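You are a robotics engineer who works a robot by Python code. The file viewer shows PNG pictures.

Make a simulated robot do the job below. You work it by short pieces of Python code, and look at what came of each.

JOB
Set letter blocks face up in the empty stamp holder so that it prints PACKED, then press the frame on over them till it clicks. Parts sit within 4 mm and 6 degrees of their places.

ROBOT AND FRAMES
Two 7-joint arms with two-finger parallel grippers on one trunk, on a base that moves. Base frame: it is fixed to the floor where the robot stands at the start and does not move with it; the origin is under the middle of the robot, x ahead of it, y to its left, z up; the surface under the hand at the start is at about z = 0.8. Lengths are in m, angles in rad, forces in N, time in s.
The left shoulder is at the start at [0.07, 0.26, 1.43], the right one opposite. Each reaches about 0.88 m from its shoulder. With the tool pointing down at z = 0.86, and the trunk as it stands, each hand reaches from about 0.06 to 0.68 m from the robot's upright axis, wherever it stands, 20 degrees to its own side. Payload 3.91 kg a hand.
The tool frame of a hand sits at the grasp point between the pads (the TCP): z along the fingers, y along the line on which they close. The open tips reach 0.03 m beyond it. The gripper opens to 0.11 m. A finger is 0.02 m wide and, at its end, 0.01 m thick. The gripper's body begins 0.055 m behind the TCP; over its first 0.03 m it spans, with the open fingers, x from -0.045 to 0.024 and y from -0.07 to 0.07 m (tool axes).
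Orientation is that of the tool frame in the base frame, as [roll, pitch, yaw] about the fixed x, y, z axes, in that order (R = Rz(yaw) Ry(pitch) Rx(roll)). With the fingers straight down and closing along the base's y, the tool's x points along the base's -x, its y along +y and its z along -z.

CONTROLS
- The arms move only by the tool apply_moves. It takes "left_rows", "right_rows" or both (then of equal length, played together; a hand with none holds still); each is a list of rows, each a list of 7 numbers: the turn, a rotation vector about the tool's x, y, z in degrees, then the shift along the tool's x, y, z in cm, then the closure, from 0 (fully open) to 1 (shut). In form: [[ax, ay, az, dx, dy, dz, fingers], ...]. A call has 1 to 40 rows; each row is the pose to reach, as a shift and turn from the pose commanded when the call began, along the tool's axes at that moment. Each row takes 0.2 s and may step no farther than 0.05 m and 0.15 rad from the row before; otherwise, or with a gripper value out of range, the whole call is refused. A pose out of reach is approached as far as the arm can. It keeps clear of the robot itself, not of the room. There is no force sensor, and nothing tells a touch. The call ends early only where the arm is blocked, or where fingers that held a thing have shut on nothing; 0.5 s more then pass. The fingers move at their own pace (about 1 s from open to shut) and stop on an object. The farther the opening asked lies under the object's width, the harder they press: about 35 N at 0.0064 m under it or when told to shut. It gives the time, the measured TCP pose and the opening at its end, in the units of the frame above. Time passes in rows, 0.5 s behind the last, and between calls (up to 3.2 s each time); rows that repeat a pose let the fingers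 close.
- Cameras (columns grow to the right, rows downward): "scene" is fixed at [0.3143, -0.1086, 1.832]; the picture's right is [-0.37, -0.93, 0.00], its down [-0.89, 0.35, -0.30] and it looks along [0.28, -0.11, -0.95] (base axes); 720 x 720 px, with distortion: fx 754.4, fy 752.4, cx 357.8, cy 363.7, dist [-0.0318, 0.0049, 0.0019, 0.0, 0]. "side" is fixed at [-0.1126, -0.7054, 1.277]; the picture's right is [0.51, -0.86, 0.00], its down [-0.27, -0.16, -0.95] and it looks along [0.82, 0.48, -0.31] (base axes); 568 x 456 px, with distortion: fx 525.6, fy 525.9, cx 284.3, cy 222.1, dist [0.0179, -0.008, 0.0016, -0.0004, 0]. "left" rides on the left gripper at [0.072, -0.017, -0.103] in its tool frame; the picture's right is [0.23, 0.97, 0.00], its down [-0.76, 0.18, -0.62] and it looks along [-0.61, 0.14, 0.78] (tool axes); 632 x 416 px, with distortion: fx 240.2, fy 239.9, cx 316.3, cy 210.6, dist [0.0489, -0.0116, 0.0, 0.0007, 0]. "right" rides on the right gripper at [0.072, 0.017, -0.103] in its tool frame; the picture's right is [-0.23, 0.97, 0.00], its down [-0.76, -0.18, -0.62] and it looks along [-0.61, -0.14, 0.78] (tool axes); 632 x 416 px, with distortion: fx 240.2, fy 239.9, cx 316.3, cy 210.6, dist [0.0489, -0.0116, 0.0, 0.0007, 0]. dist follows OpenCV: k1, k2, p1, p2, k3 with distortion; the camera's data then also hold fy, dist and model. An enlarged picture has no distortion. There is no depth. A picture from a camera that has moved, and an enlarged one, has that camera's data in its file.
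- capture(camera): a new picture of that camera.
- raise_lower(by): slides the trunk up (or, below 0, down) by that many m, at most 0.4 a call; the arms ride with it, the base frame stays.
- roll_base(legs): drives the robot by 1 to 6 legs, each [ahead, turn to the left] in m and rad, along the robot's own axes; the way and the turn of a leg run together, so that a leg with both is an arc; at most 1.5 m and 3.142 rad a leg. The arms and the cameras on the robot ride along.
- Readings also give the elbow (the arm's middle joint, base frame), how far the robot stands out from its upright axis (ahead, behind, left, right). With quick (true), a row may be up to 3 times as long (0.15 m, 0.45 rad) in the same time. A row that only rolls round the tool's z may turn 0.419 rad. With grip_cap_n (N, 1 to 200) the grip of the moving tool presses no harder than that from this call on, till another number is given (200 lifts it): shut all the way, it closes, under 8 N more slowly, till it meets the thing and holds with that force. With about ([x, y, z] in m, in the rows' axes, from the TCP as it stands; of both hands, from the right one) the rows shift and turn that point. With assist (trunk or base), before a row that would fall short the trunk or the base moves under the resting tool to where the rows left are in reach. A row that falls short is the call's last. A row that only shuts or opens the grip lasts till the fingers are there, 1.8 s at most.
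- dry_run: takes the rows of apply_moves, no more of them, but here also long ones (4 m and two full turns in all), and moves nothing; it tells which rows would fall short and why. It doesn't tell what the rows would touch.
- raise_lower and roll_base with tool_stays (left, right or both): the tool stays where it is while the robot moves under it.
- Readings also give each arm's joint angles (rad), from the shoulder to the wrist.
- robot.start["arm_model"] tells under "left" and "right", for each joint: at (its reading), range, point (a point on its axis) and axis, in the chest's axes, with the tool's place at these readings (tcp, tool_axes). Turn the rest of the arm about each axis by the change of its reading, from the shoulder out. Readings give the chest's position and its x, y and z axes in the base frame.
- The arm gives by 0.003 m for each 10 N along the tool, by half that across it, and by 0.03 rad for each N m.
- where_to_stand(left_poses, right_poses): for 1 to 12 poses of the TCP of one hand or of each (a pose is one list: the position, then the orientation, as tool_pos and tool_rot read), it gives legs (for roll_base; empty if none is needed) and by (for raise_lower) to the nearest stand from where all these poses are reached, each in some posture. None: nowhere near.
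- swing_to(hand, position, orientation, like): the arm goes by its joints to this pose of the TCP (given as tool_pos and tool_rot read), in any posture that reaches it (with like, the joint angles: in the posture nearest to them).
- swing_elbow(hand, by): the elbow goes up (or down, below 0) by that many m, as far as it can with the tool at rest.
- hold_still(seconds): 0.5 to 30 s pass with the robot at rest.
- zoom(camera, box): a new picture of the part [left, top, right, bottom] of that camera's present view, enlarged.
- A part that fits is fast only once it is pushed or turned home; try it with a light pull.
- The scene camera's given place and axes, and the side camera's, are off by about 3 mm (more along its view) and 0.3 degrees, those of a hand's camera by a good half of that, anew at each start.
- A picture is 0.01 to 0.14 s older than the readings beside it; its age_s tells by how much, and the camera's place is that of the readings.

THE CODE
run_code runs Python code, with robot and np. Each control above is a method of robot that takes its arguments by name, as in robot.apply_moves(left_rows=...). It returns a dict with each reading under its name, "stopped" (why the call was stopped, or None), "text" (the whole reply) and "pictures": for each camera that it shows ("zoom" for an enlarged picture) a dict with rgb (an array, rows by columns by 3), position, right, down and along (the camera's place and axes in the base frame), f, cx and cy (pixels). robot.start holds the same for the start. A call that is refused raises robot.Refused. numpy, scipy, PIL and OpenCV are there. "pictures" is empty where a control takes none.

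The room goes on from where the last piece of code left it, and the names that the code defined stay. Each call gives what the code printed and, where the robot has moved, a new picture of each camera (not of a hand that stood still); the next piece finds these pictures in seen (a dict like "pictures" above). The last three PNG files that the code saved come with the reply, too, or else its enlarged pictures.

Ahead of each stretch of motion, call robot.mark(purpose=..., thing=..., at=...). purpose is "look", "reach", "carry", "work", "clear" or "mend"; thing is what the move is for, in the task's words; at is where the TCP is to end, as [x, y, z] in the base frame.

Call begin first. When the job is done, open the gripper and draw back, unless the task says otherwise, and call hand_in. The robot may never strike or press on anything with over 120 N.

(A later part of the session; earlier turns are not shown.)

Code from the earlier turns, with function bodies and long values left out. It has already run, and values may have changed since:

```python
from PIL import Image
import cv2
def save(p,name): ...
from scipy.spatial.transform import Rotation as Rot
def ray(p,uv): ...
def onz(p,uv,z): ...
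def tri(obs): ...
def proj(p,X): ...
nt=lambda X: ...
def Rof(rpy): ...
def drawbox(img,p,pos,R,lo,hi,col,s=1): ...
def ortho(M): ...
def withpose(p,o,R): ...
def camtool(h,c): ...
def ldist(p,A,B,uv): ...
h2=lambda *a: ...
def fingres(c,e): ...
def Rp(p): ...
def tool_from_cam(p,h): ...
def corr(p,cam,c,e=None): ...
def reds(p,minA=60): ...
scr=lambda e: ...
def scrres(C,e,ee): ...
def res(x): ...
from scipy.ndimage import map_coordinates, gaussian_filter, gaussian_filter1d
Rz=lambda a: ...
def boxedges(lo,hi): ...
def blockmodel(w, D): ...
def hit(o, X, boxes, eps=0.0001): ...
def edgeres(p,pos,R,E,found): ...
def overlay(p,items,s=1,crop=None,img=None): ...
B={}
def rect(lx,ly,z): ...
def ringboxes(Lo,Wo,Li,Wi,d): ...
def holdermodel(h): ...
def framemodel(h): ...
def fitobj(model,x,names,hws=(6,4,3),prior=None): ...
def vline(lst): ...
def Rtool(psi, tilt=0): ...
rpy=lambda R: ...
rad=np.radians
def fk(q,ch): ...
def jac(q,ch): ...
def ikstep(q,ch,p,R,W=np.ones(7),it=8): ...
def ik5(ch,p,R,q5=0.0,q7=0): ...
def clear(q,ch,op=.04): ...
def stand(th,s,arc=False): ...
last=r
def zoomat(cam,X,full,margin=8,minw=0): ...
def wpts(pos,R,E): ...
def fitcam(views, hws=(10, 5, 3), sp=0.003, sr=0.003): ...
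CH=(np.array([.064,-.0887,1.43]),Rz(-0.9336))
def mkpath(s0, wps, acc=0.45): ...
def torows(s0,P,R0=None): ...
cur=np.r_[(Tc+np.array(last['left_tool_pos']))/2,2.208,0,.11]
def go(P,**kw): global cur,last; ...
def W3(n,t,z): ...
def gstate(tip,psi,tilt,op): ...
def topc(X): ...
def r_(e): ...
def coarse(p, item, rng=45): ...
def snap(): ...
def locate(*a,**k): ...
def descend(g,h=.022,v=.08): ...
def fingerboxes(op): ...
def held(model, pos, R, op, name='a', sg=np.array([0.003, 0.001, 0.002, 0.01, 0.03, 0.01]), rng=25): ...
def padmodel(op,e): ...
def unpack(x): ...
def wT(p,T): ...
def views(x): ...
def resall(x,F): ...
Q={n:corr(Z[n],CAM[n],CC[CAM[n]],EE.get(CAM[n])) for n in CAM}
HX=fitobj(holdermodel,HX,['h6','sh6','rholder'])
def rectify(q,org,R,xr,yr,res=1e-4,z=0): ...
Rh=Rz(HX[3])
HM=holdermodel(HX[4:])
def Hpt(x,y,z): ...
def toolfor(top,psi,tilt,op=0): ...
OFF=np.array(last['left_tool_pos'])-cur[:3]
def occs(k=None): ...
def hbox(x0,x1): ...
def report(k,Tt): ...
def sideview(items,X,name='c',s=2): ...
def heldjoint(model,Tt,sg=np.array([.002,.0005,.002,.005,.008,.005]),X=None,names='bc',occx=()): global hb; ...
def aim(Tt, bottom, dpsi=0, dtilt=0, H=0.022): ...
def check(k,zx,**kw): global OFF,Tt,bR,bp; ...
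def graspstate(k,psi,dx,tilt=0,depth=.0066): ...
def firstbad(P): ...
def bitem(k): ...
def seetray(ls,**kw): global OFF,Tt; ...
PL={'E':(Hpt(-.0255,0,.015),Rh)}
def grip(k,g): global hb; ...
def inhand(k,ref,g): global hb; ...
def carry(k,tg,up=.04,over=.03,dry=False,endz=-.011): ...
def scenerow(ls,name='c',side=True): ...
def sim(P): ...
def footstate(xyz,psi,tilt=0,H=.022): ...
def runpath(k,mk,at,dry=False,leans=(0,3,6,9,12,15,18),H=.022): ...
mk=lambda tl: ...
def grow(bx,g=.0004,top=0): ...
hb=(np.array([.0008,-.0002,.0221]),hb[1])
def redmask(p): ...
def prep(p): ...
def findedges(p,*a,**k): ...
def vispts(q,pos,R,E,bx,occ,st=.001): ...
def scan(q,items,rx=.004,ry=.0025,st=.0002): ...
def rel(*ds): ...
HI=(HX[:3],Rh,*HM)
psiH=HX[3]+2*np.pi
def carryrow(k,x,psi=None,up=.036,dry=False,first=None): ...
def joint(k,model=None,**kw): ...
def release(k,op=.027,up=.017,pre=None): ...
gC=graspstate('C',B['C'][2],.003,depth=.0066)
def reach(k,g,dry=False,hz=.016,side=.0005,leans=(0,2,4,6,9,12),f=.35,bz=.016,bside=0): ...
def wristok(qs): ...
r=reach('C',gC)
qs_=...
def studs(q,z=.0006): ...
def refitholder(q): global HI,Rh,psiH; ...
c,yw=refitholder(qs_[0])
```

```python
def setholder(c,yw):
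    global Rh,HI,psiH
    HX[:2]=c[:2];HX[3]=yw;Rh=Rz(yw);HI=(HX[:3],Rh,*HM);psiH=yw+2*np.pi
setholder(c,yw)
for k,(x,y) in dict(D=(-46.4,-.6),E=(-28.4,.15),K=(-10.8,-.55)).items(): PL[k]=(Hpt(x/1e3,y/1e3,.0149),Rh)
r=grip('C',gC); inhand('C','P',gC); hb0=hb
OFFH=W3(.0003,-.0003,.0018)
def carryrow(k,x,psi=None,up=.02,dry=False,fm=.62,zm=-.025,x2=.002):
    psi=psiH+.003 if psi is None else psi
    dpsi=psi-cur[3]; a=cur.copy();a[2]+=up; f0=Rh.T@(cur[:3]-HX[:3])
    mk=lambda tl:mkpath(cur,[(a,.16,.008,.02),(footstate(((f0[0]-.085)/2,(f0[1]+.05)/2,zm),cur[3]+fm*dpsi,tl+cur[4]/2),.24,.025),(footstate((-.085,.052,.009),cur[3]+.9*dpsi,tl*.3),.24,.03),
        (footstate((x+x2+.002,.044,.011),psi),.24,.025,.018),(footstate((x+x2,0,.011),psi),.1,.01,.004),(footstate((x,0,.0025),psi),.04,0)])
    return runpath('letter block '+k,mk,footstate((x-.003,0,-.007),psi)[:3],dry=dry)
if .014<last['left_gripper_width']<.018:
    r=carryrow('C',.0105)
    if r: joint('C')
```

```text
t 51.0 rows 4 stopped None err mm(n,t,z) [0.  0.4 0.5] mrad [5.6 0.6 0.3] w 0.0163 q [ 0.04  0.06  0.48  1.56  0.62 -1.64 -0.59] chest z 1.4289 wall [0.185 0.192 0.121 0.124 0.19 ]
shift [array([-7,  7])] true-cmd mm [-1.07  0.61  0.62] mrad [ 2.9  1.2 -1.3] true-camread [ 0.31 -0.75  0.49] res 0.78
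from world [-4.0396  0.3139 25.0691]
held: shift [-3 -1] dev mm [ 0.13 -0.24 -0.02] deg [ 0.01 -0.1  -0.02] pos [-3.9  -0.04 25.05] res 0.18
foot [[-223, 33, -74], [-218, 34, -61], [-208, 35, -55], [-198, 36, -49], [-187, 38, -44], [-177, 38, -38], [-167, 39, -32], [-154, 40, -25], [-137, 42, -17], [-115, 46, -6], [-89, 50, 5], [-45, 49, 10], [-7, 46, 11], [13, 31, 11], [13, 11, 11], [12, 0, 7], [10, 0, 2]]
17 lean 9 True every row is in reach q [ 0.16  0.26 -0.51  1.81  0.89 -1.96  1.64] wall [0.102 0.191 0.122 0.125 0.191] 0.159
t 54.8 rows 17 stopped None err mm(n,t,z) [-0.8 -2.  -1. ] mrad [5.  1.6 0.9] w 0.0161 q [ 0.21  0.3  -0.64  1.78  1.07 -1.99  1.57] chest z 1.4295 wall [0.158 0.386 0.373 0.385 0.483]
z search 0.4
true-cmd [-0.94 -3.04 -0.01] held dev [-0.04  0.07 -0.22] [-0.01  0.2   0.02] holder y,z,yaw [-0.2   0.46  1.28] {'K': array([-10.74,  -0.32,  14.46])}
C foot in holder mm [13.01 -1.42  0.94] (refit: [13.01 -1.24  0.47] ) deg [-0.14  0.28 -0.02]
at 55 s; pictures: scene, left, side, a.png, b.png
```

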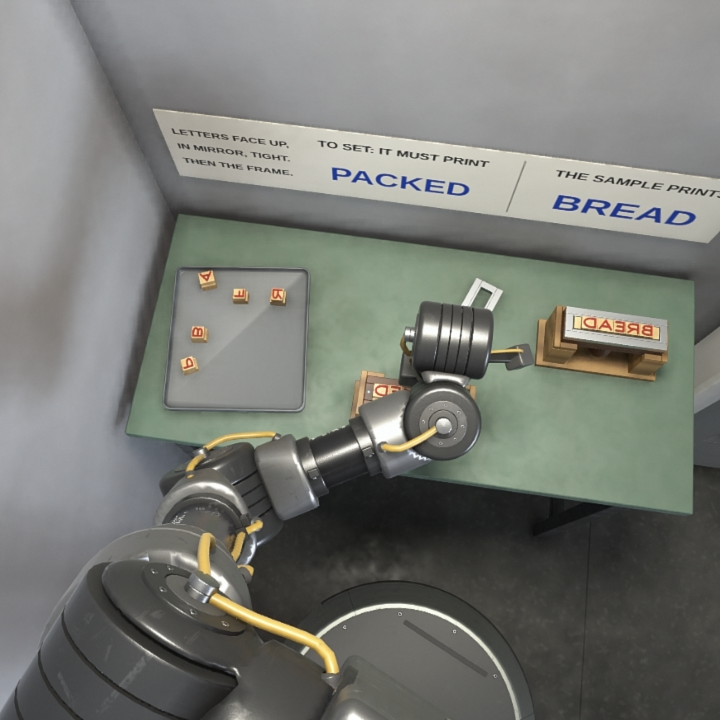

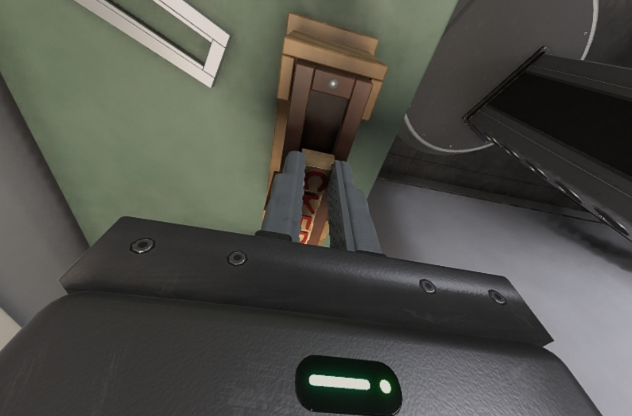

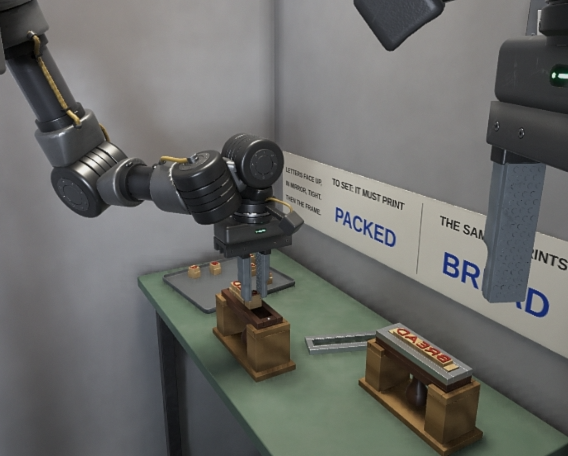

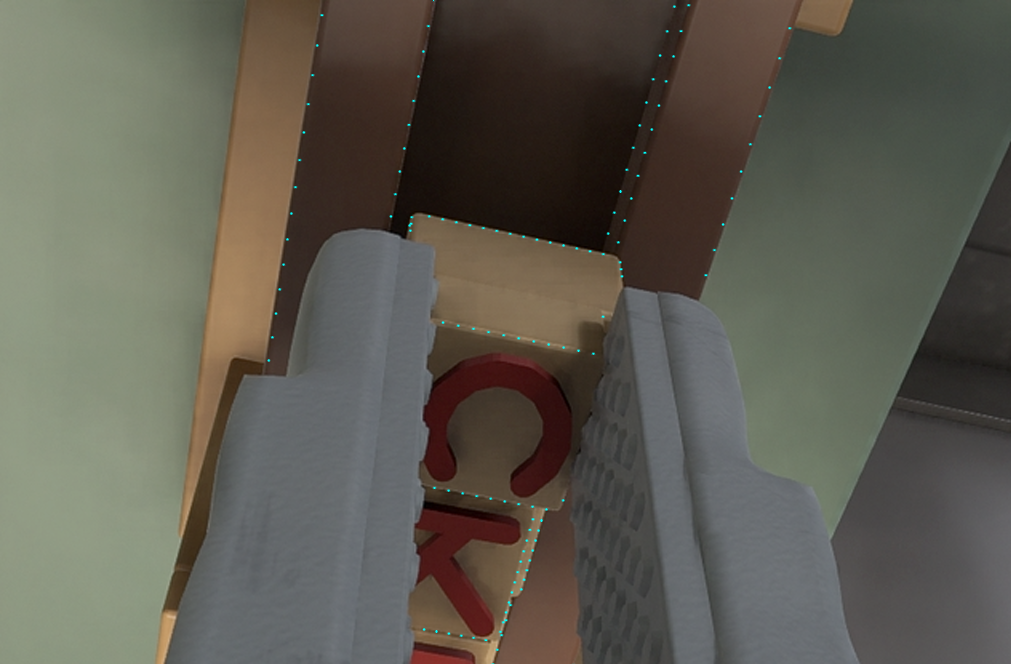

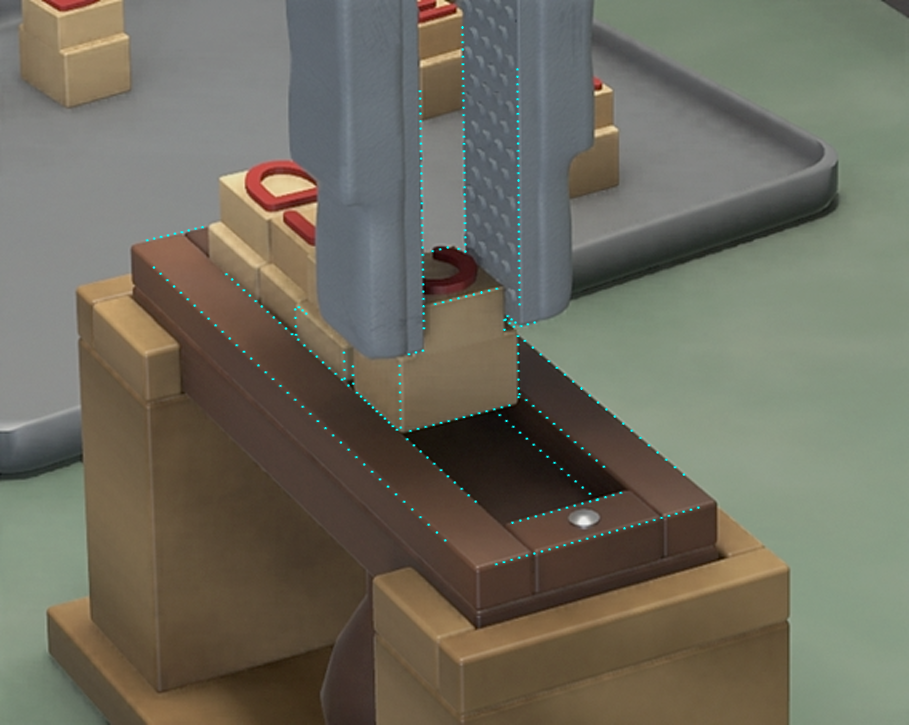

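```python
r=go(rel((-1.2,1.1,.2)))
joint('C')
```

```text
t 55.4 rows 1 stopped None err mm(n,t,z) [ 0.3 -0.8 -0. ] mrad [ 5.  -0.6  0.9] w 0.0161 q [ 0.21  0.31 -0.64  1.79  1.07 -1.99  1.57] chest z 1.4295 wall [0.157 0.384 0.37  0.383 0.481]
z search 1.0
true-cmd [-0.26 -2.14  0.94] held dev [-0.05  0.06 -0.19] [-0.    0.21 -0.01] holder y,z,yaw [-0.22  0.48  0.53] {'K': array([-10.81,  -0.39,  14.39])}
C foot in holder mm [10.95  0.48  2.04] (refit: [10.95  0.69  1.56] ) deg [-0.01  0.22  0.07]
at 55 s; pictures: scene, side, a.png, b.png
```

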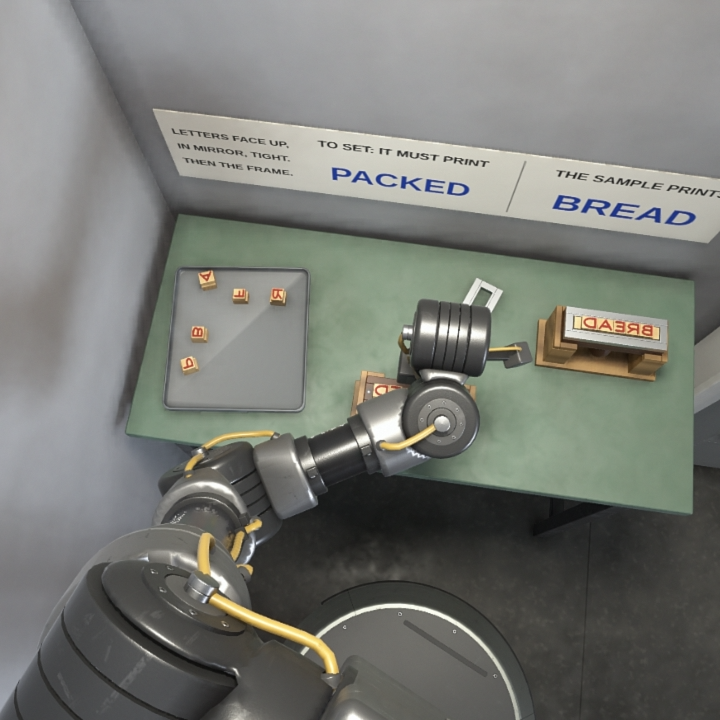

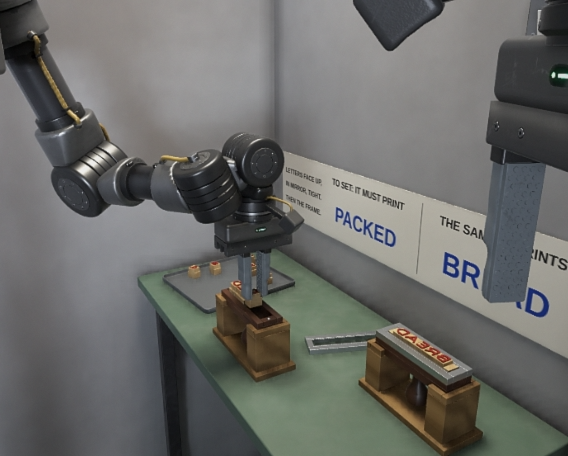

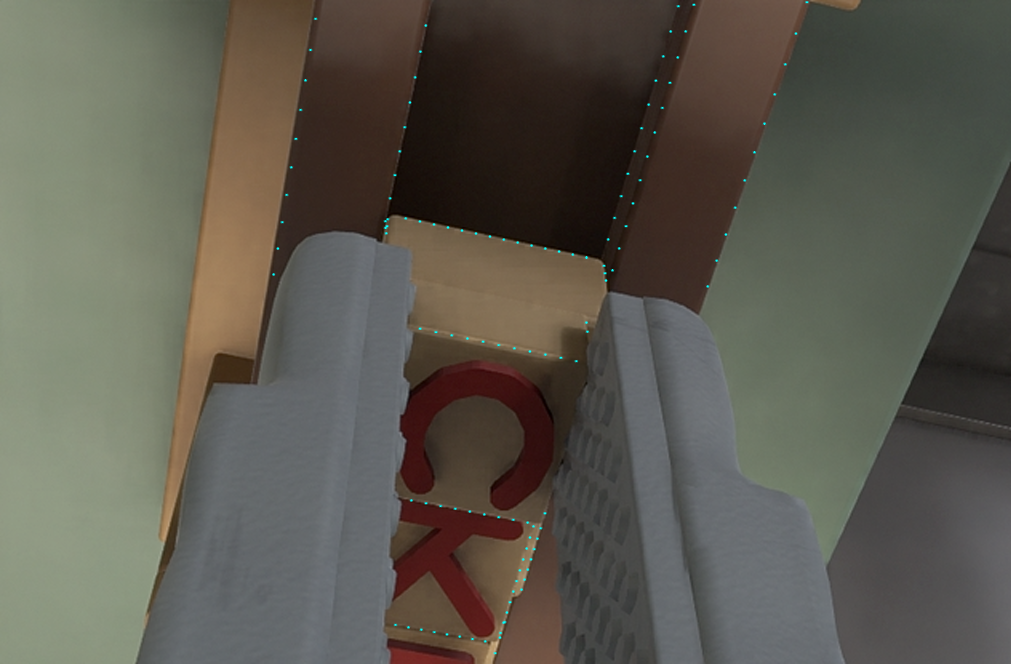

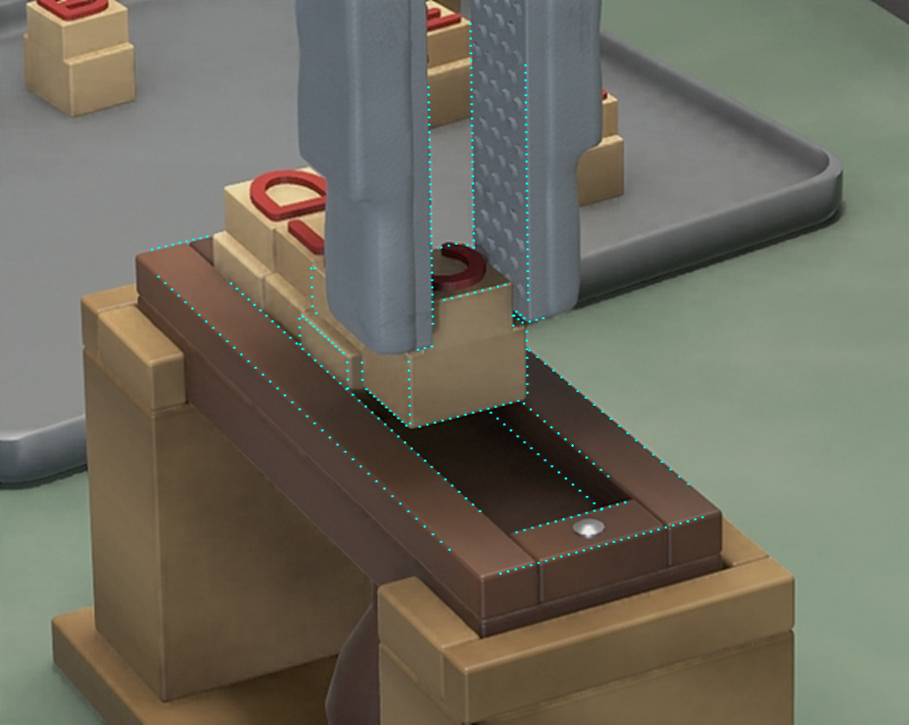

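```python
r=go(rel((-.2,-.35,-1.1),(-.5,-.35,-2.7)))
joint('C')
```

```text
t 56.2 rows 2 stopped None err mm(n,t,z) [-1.  -0.8 -0.9] mrad [5.  1.6 0.9] w 0.0161 q [ 0.2   0.3  -0.63  1.78  1.08 -1.98  1.56] chest z 1.4295 wall [0.158 0.384 0.37  0.382 0.48 ]
z search 1.0
true-cmd [-1.   -1.47  0.39] held dev [-0.08  0.11 -0.2 ] [-0.03  0.2   0.01] holder y,z,yaw [-0.25  0.46  1.24] {'K': array([-10.75,  -0.31,  14.46])}
C foot in holder mm [ 9.69 -0.75 -1.18] (refit: [ 9.69 -0.51 -1.64] ) deg [-0.14  0.28 -0.02]
at 56 s; pictures: scene, left, side, a.png, b.png
```

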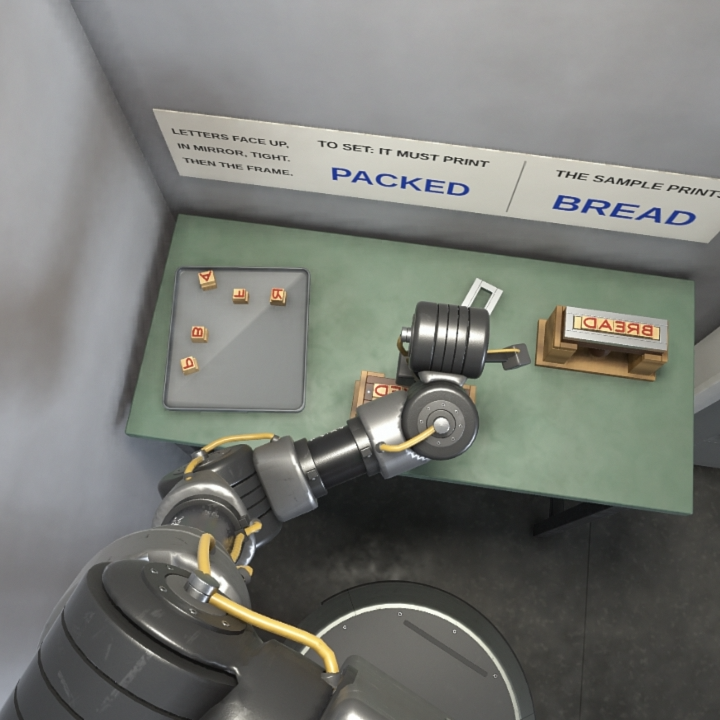

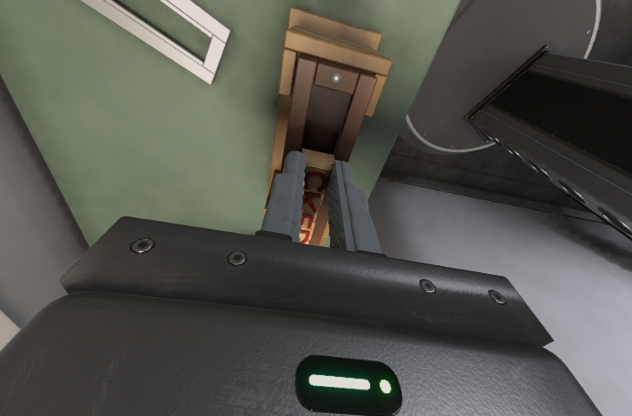

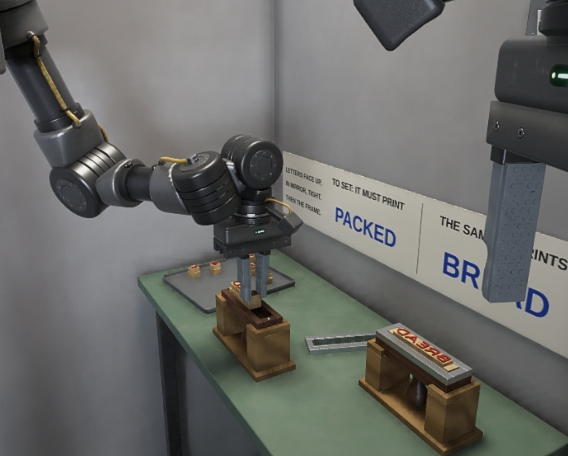

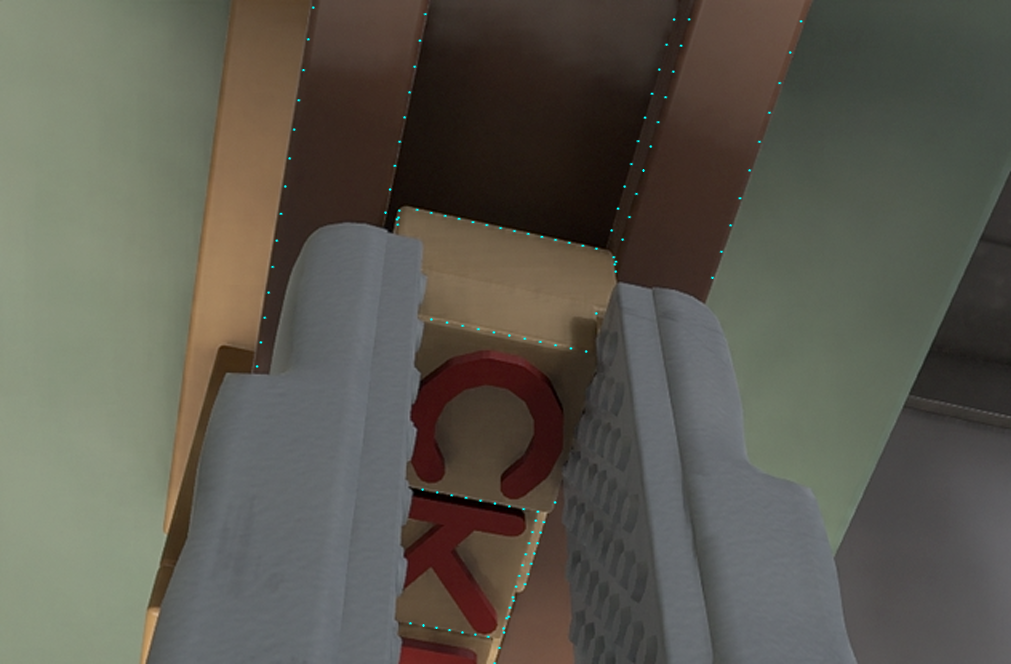

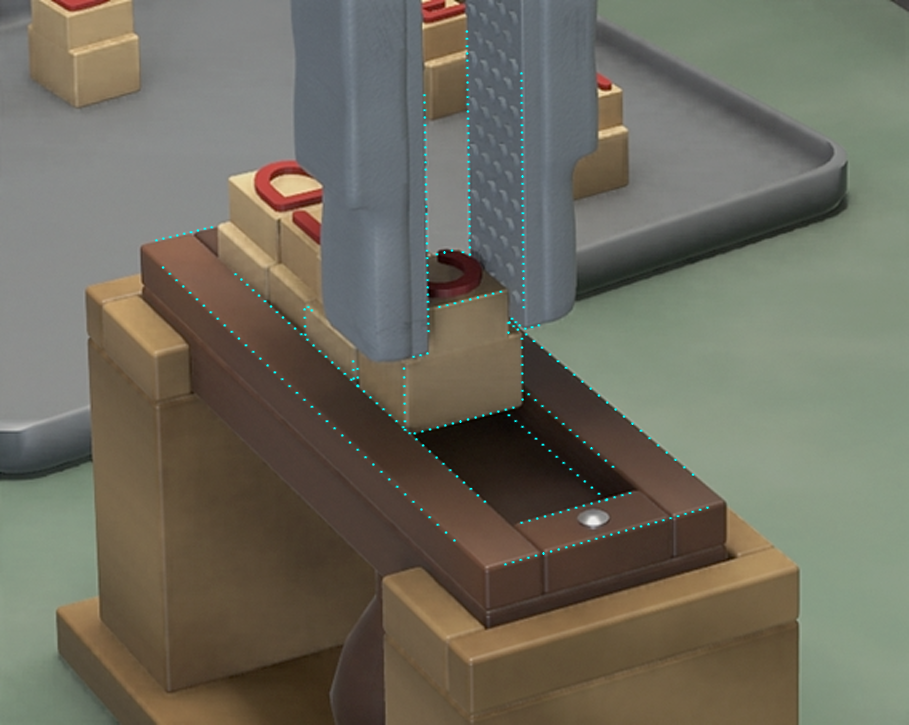

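```python
r=go(rel((0,.25,-2.2),(-.6,.3,-4.6),(-1.7,.3,-5.4)))
joint('C')
```

```text
t 57.2 rows 3 stopped None err mm(n,t,z) [-0.9 -1.1  0.5] mrad [ 5.  -0.6  0.9] w 0.0161 q [ 0.2   0.3  -0.62  1.77  1.08 -1.97  1.54] chest z 1.4295 wall [0.158 0.382 0.366 0.38  0.477]
z search 1.3
true-cmd [-1.22 -1.16  1.75] held dev [-0.06  0.14 -0.21] [-0.02  0.19 -0.01] holder y,z,yaw [-0.2   0.47  0.94] {'K': array([-10.78,  -0.34,  14.47])}
C foot in holder mm [ 7.72 -0.7  -5.21] (refit: [ 7.72 -0.51 -5.68] ) deg [-0.12  0.26  0.02]
at 57 s; pictures: scene, left, side, a.png, b.png
```

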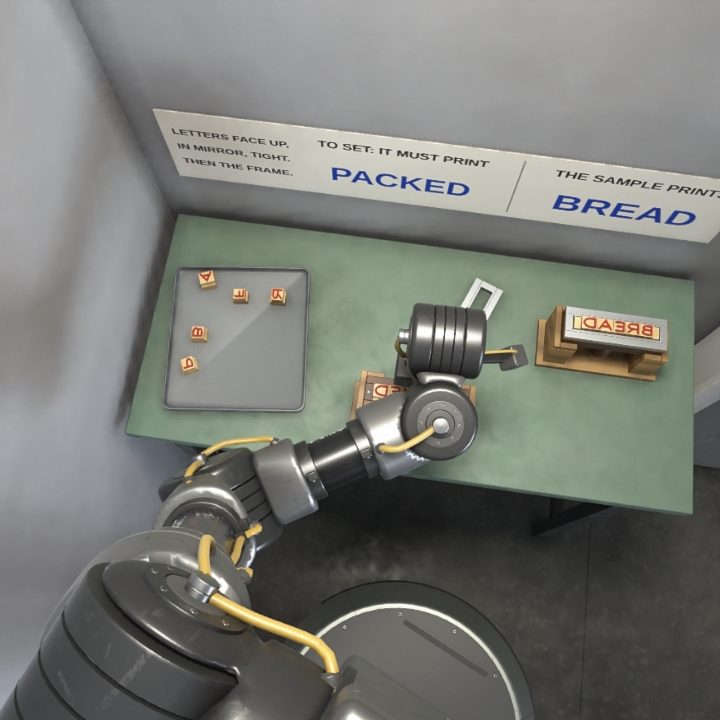

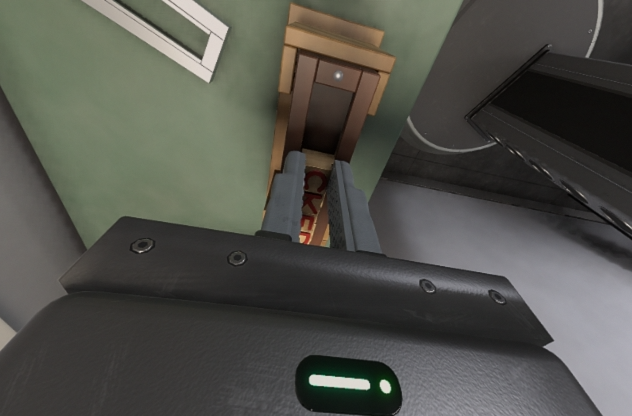

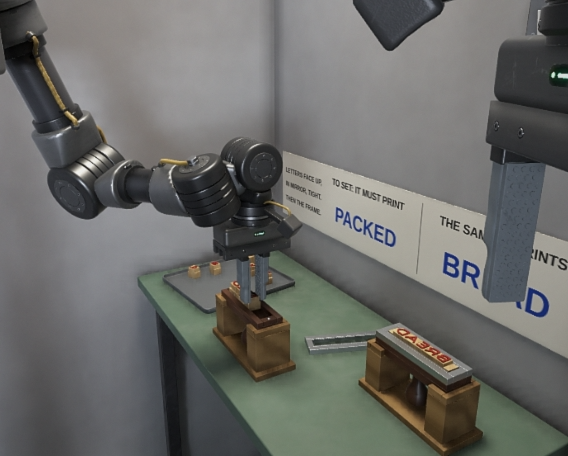

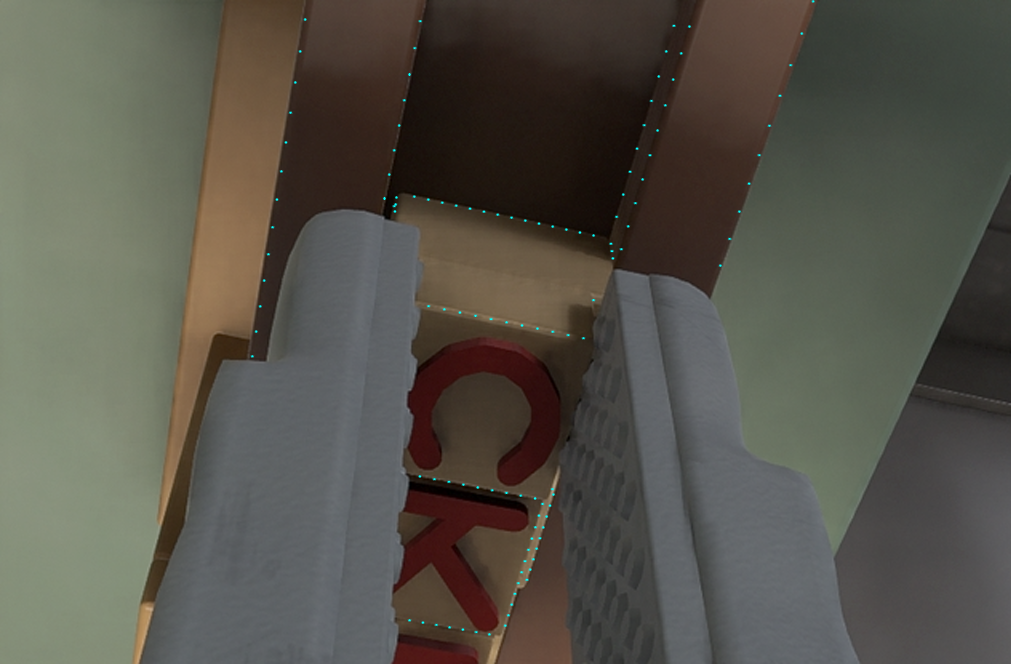

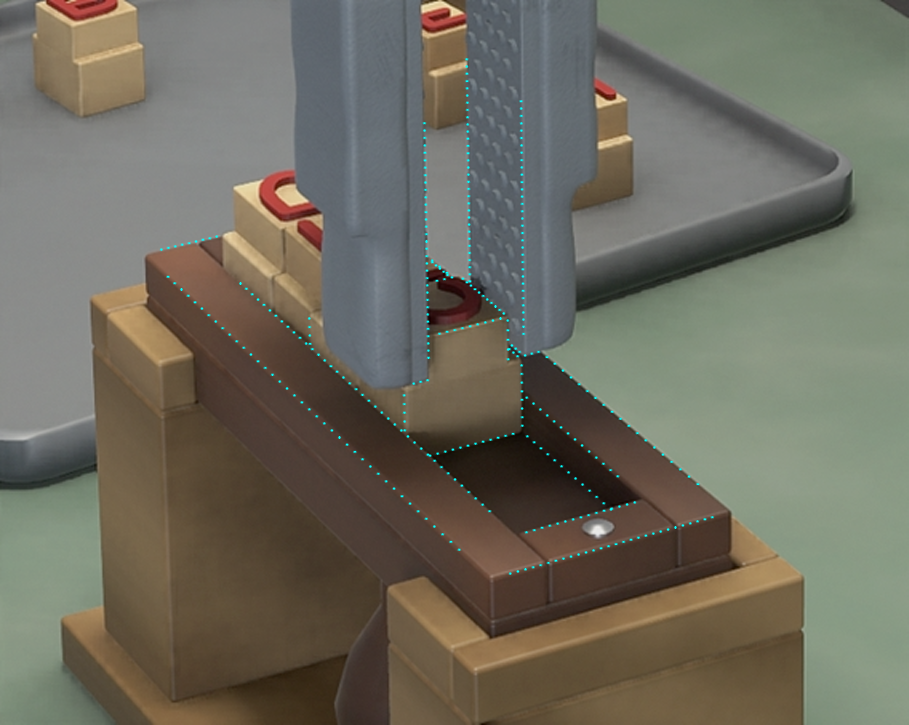

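```python
PL['C']=(Hpt(.0077,-.0005,.0149),Rh)
r=release('C',pre=(0,.2,-1.2),up=.015)
gA=graspstate('A',B['A'][2]+np.pi,.002,depth=.0068)
if r: r=reach('A',gA,f=.5,bz=.024,bside=.006,side=.002)
if r: seetray('A'); qs_=scenerow('KC'); c,yw=refitholder(qs_[0])
```

```text
t 59.0 rows 5 stopped None err mm(n,t,z) [-1.5  0.3  1. ] mrad [ 5.  -0.6  0.9] w 0.0271 q [ 0.21  0.32 -0.64  1.81  1.06 -2.01  1.59] chest z 1.4295 wall [0.151 0.38  0.367 0.38  0.477]
12 lean 0 True every row is in reach q [ 0.47  0.3   0.71  0.92  0.74 -1.42  0.9 ] wall [0.134 0.107 0.031 0.026 0.13 ] 0.045
t 61.9 rows 12 stopped None err mm(n,t,z) [-3.4  0.4  1.9] mrad [-1.6 -1.3  4.1] w 0.0343 q [ 0.47  0.29  0.72  0.93  0.8  -1.42  0.84] chest z 1.4293 wall [0.161 0.108 0.032 0.025 0.129]
shift [array([-3, -3])] true-cmd mm [-4.14  1.12  0.5 ] mrad [-1.8 -1.5  2.2] true-camread [-1.71  0.33 -0.43] res 0.5
K [-11.18  -0.79  15.28] span -20.68 -1.68 yaw 0.0
C [ 7.24 -0.63 14.89] span -1.76 16.24 yaw -0.0
holder by studs: moved [-0.51  0.02  0.  ] 0.04 len 0.1252067036611147
at 62 s; pictures: scene, left, side, a.png, c.png
```

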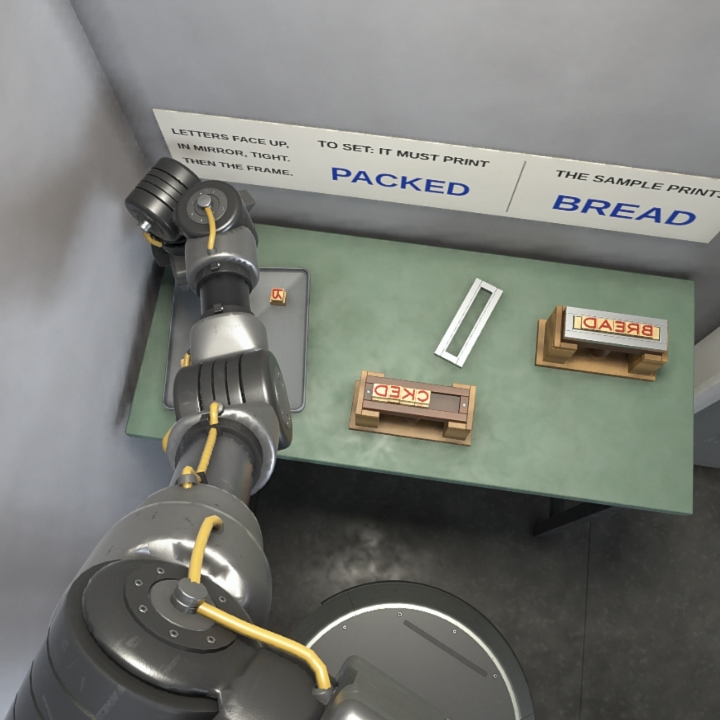

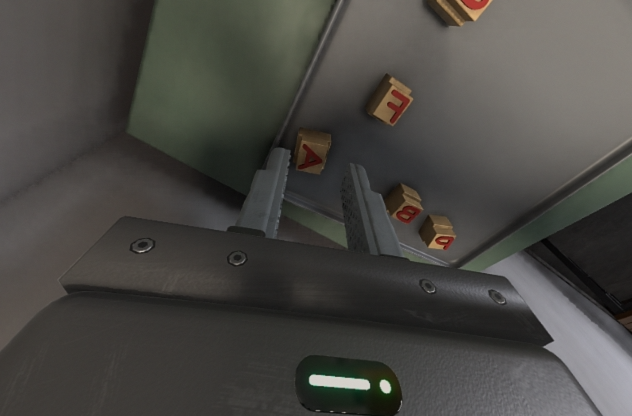

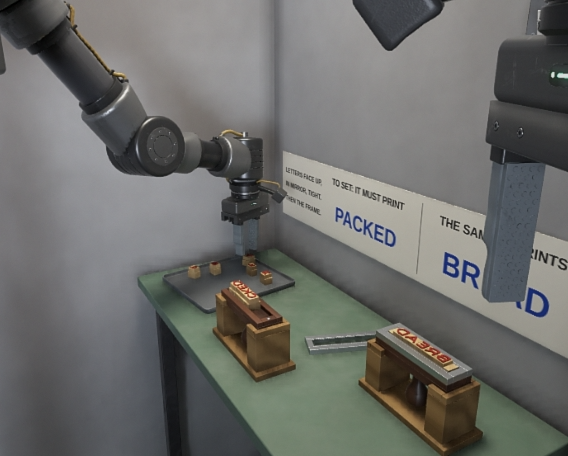

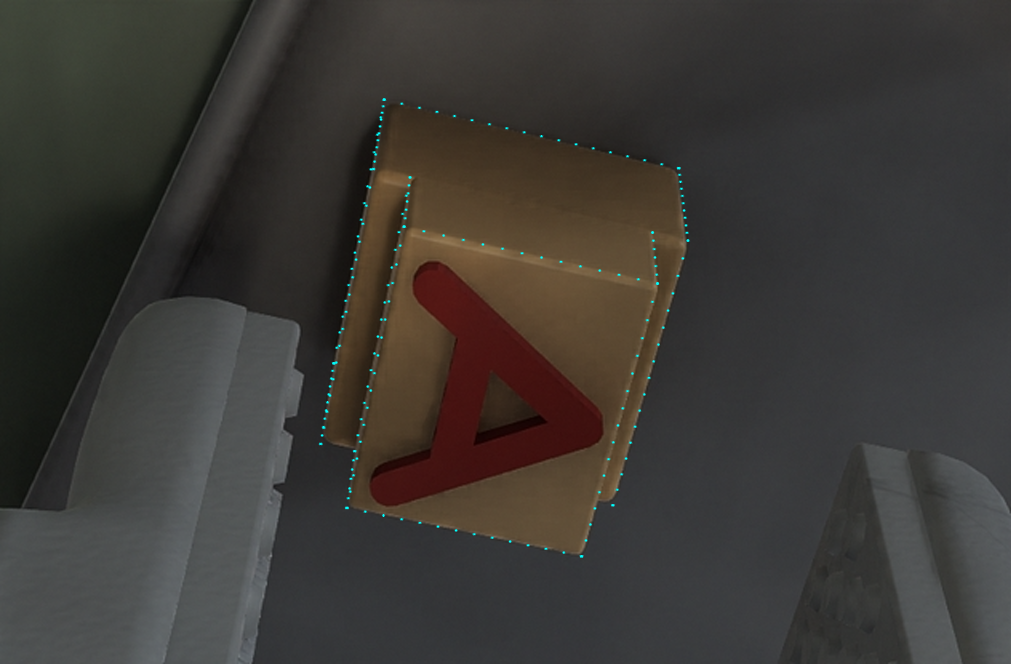

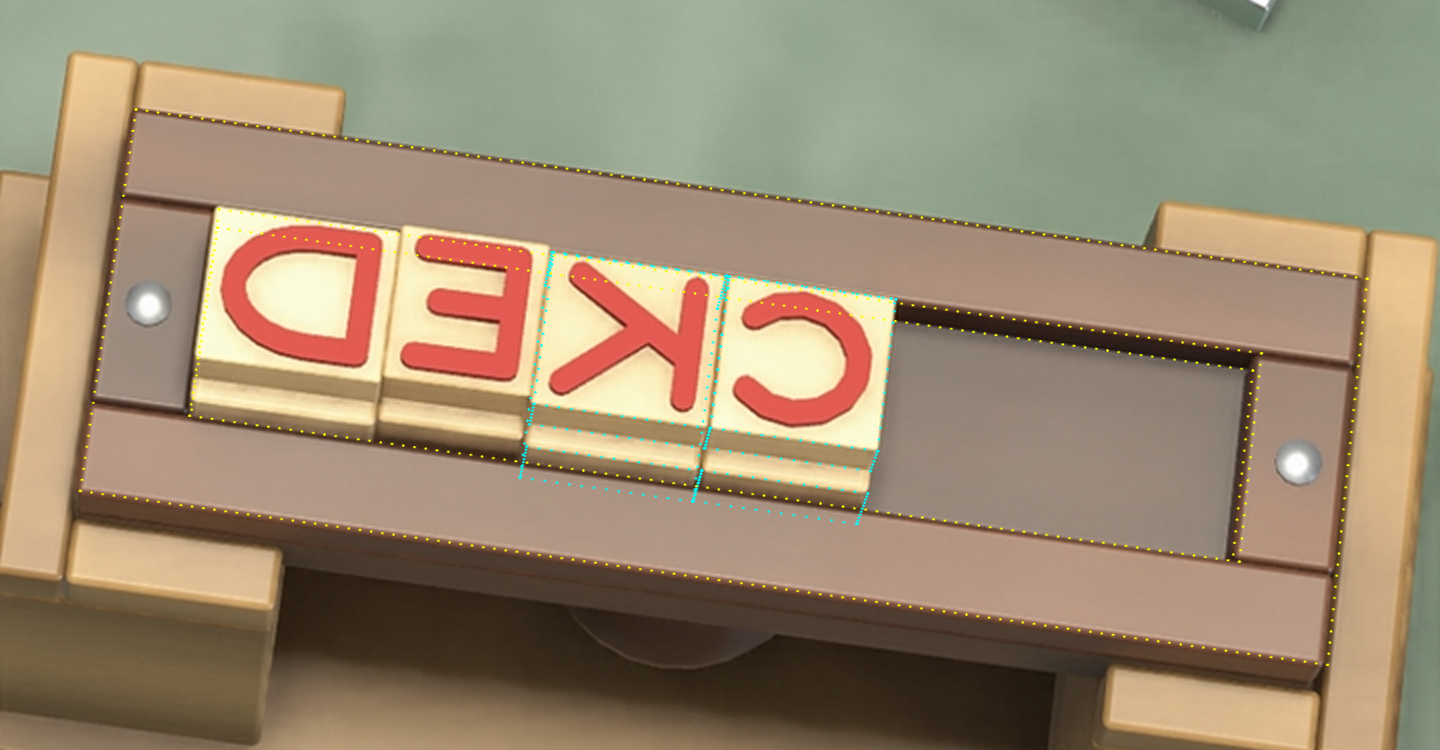

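```python
setholder(c,yw)
for k,(x,y) in dict(D=(-46.4,-.6),E=(-28.4,.15),K=(-10.8,-.6),C=(7.75,-.6)).items(): PL[k]=(Hpt(x/1e3,y/1e3,.0149),Rh)
OFF=OFF+W3(.0007,0,0)
r=grip('A',gA); inhand('A','P',gA); hb0=hb
OFFH=W3(0,-.0008,.001)
if .014<last['left_gripper_width']<.018:
    r=carryrow('A',.031,psi=psiH-np.pi,up=.036,fm=.62,zm=-.028,x2=.003,dry=True)
```

```text
t 64.4 rows 4 stopped None err mm(n,t,z) [-0.4  0.4  0.8] mrad [-0.7 -0.9  1.1] w 0.0162 q [ 0.51  0.3   0.78  0.82  0.73 -1.32  0.87] chest z 1.4293 wall [0.162 0.101 0.031 0.025 0.129]
shift [array([-3, -1])] true-cmd mm [ 0.43 -0.26  1.96] mrad [-1.1  0.7  0.4] true-camread [ 1.23 -0.03  1.45] res 0.56
from world [-0.7932  2.998  24.6667]
held: shift [ 1 -1] dev mm [ 0.08 -0.18 -0.02] deg [ 0.03  0.37 -0.04] pos [-0.71  0.02 24.65] res 0.6
foot [[-321, 157, -76], [-320, 157, -53], [-314, 154, -48], [-306, 150, -46], [-299, 147, -44], [-292, 143, -43], [-284, 140, -42], [-277, 136, -41], [-269, 133, -39], [-262, 130, -38], [-254, 126, -37], [-247, 123, -35], [-239, 120, -34], [-231, 116, -33], [-224, 113, -31], [-215, 109, -30], [-205, 105, -28], [-194, 100, -25], [-179, 93, -21], [-162, 86, -15], [-146, 79, -10], [-129, 71, -5], [-112, 64, 0], [-93, 57, 5], [-66, 51, 9], [-22, 48, 10], [15, 45, 11], [35, 30, 11], [34, 11, 11], [33, 0, 7], [31, 0, 2]]
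31 lean 3 True left hand would fall short: row 25 (row 25: joint 5, 7 at its end (1 is at the shoulder); short by 0.022 m and 4.625 rad; another posture of the arm reaches the last pose; with assist the robot looks for a place from which the rows are in reach) q [ 0.08 -0.12  0.14  1.82 -0.41 -1.91 -0.89] wall [0.157 0.103 0.031 0.026 0.129] 0.042
[[ 0.75  0.83  0.81  0.77  0.73  0.68  0.63  0.58  0.53  0.47  0.42  0.36  0.3   0.24  0.19  0.13  0.07  0.02 -0.03 -0.08 -0.13 -0.18 -0.22 -0.27
  -0.31 -0.35 -0.38 -0.4  -0.41 -0.41 -0.41]
 [-1.36 -1.46 -1.52 -1.55 -1.58 -1.61 -1.62 -1.64 -1.65 -1.66 -1.67 -1.68 -1.69 -1.69 -1.7  -1.71 -1.72 -1.74 -1.76 -1.79 -1.82 -1.85 -1.87 -1.9
  -1.91 -1.92 -1.91 -1.92 -1.93 -1.93 -1.91]
 [ 0.86  0.82  0.75  0.67  0.6   0.53  0.46  0.38  0.31  0.23  0.15  0.07 -0.02 -0.1  -0.19 -0.28 -0.37 -0.46 -0.54 -0.61 -0.68 -0.76 -0.83 -0.9
  -0.94 -0.93 -0.92 -0.91 -0.9  -0.9  -0.89]]
at 64 s; pictures: scene, left, side, a.png
```

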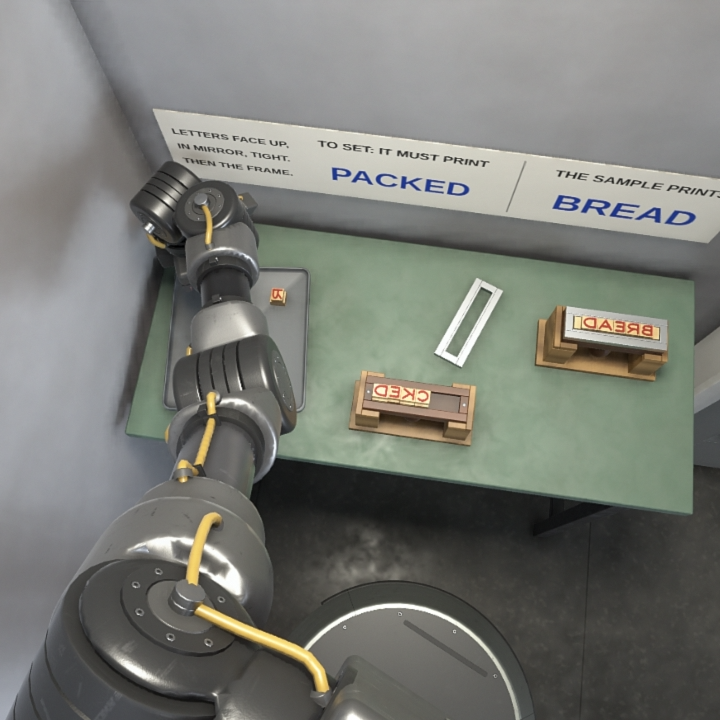

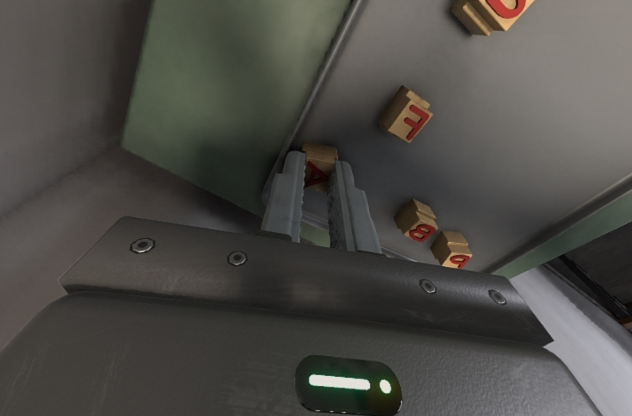

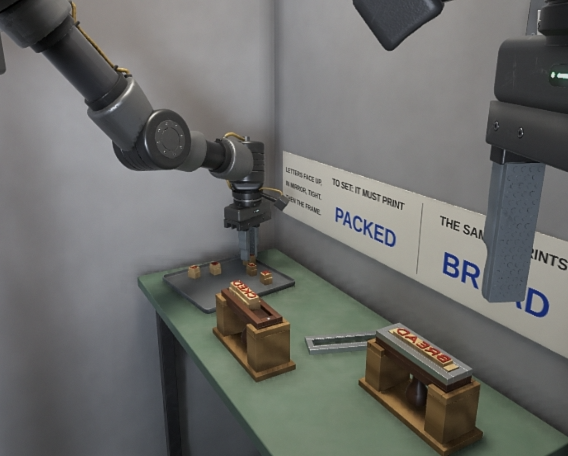

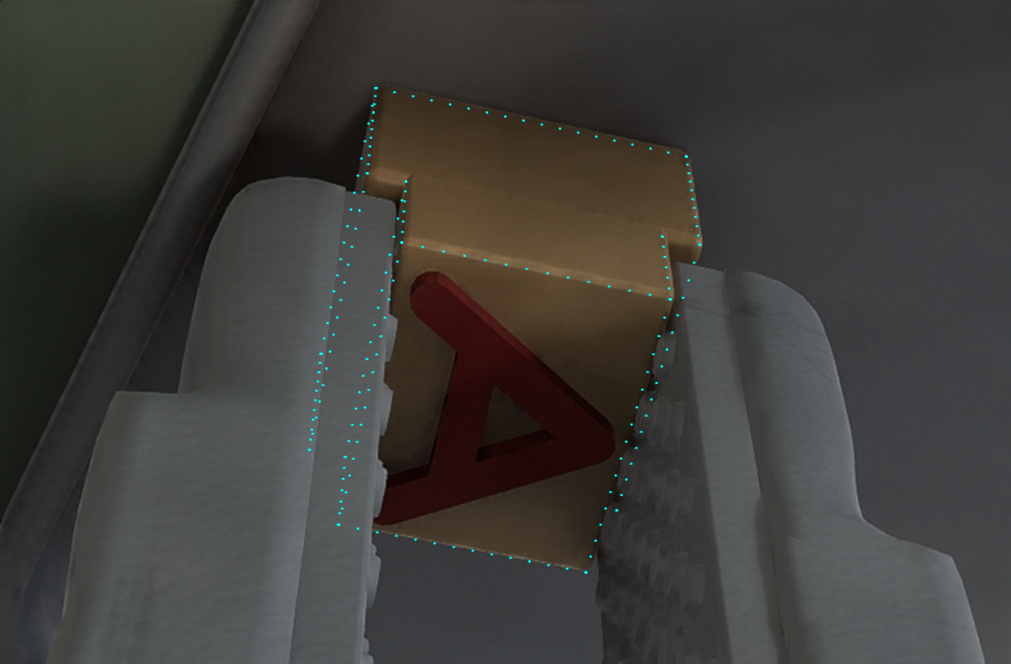

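```python
def torows(s0,P):
    R0=Rtool(s0[3],s0[4]); out=[]; pv=np.zeros(3)
    for s in P:
        v=Rot.from_matrix(R0.T@Rtool(s[3],s[4])).as_rotvec(); n=np.linalg.norm(v)
        if n>1e-6 and np.linalg.norm(v-2*np.pi*v/n-pv)<np.linalg.norm(v-pv): v=v-2*np.pi*v/n
        pv=v; out.append([float(x) for x in np.r_[np.degrees(v),100*R0.T@(s[:3]-s0[:3]),np.clip(1-s[5]/.11,0,1)]])
    return out
r=carryrow('A',.031,psi=psiH-np.pi,up=.038,fm=.62,zm=-.026,x2=.003)
if r: joint('A',hs=np.array([.0006,.0002,.0008,.003,.003,.003]))
```

```text
foot [[-321, 157, -76], [-321, 157, -52], [-314, 154, -46], [-307, 150, -44], [-299, 147, -42], [-292, 143, -41], [-285, 140, -40], [-277, 136, -39], [-270, 133, -37], [-262, 130, -36], [-255, 126, -35], [-247, 123, -33], [-239, 120, -32], [-232, 116, -31], [-224, 113, -29], [-215, 109, -28], [-206, 105, -26], [-194, 100, -23], [-180, 94, -19], [-163, 86, -14], [-146, 79, -9], [-129, 71, -4], [-112, 64, 1], [-94, 57, 5], [-67, 51, 9], [-22, 48, 10], [15, 45, 11], [35, 31, 11], [34, 11, 11], [33, 0, 7], [31, 0, 2]]
31 lean 3 True every row is in reach q [ 0.08 -0.12  0.14  1.82 -0.4  -1.91 -0.9 ] wall [0.156 0.103 0.031 0.026 0.129] 0.042
t 71.0 rows 31 stopped None err mm(n,t,z) [-0.5 -0.4  0.8] mrad [ 1.  -1.6 -1.4] w 0.0162 q [ 0.08 -0.12  0.13  1.83 -0.4  -1.92 -0.9 ] chest z 1.4293 wall [0.267 0.342 0.375 0.419 0.336]
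z search 2.5
true-cmd [-0.43 -0.95  1.81] held dev [ 0.84 -0.14 -1.58] [0.02 0.04 0.02] holder y,z,yaw [-0.08  0.29  1.95] {'C': array([ 7.68, -0.68, 14.62])}
A foot in holder mm [30.21 -0.58  4.89] (refit: [30.21 -0.56  4.59] ) deg [-0.05  0.47  0.02]
at 71 s; pictures: scene, left, side, a.png, b.png
```

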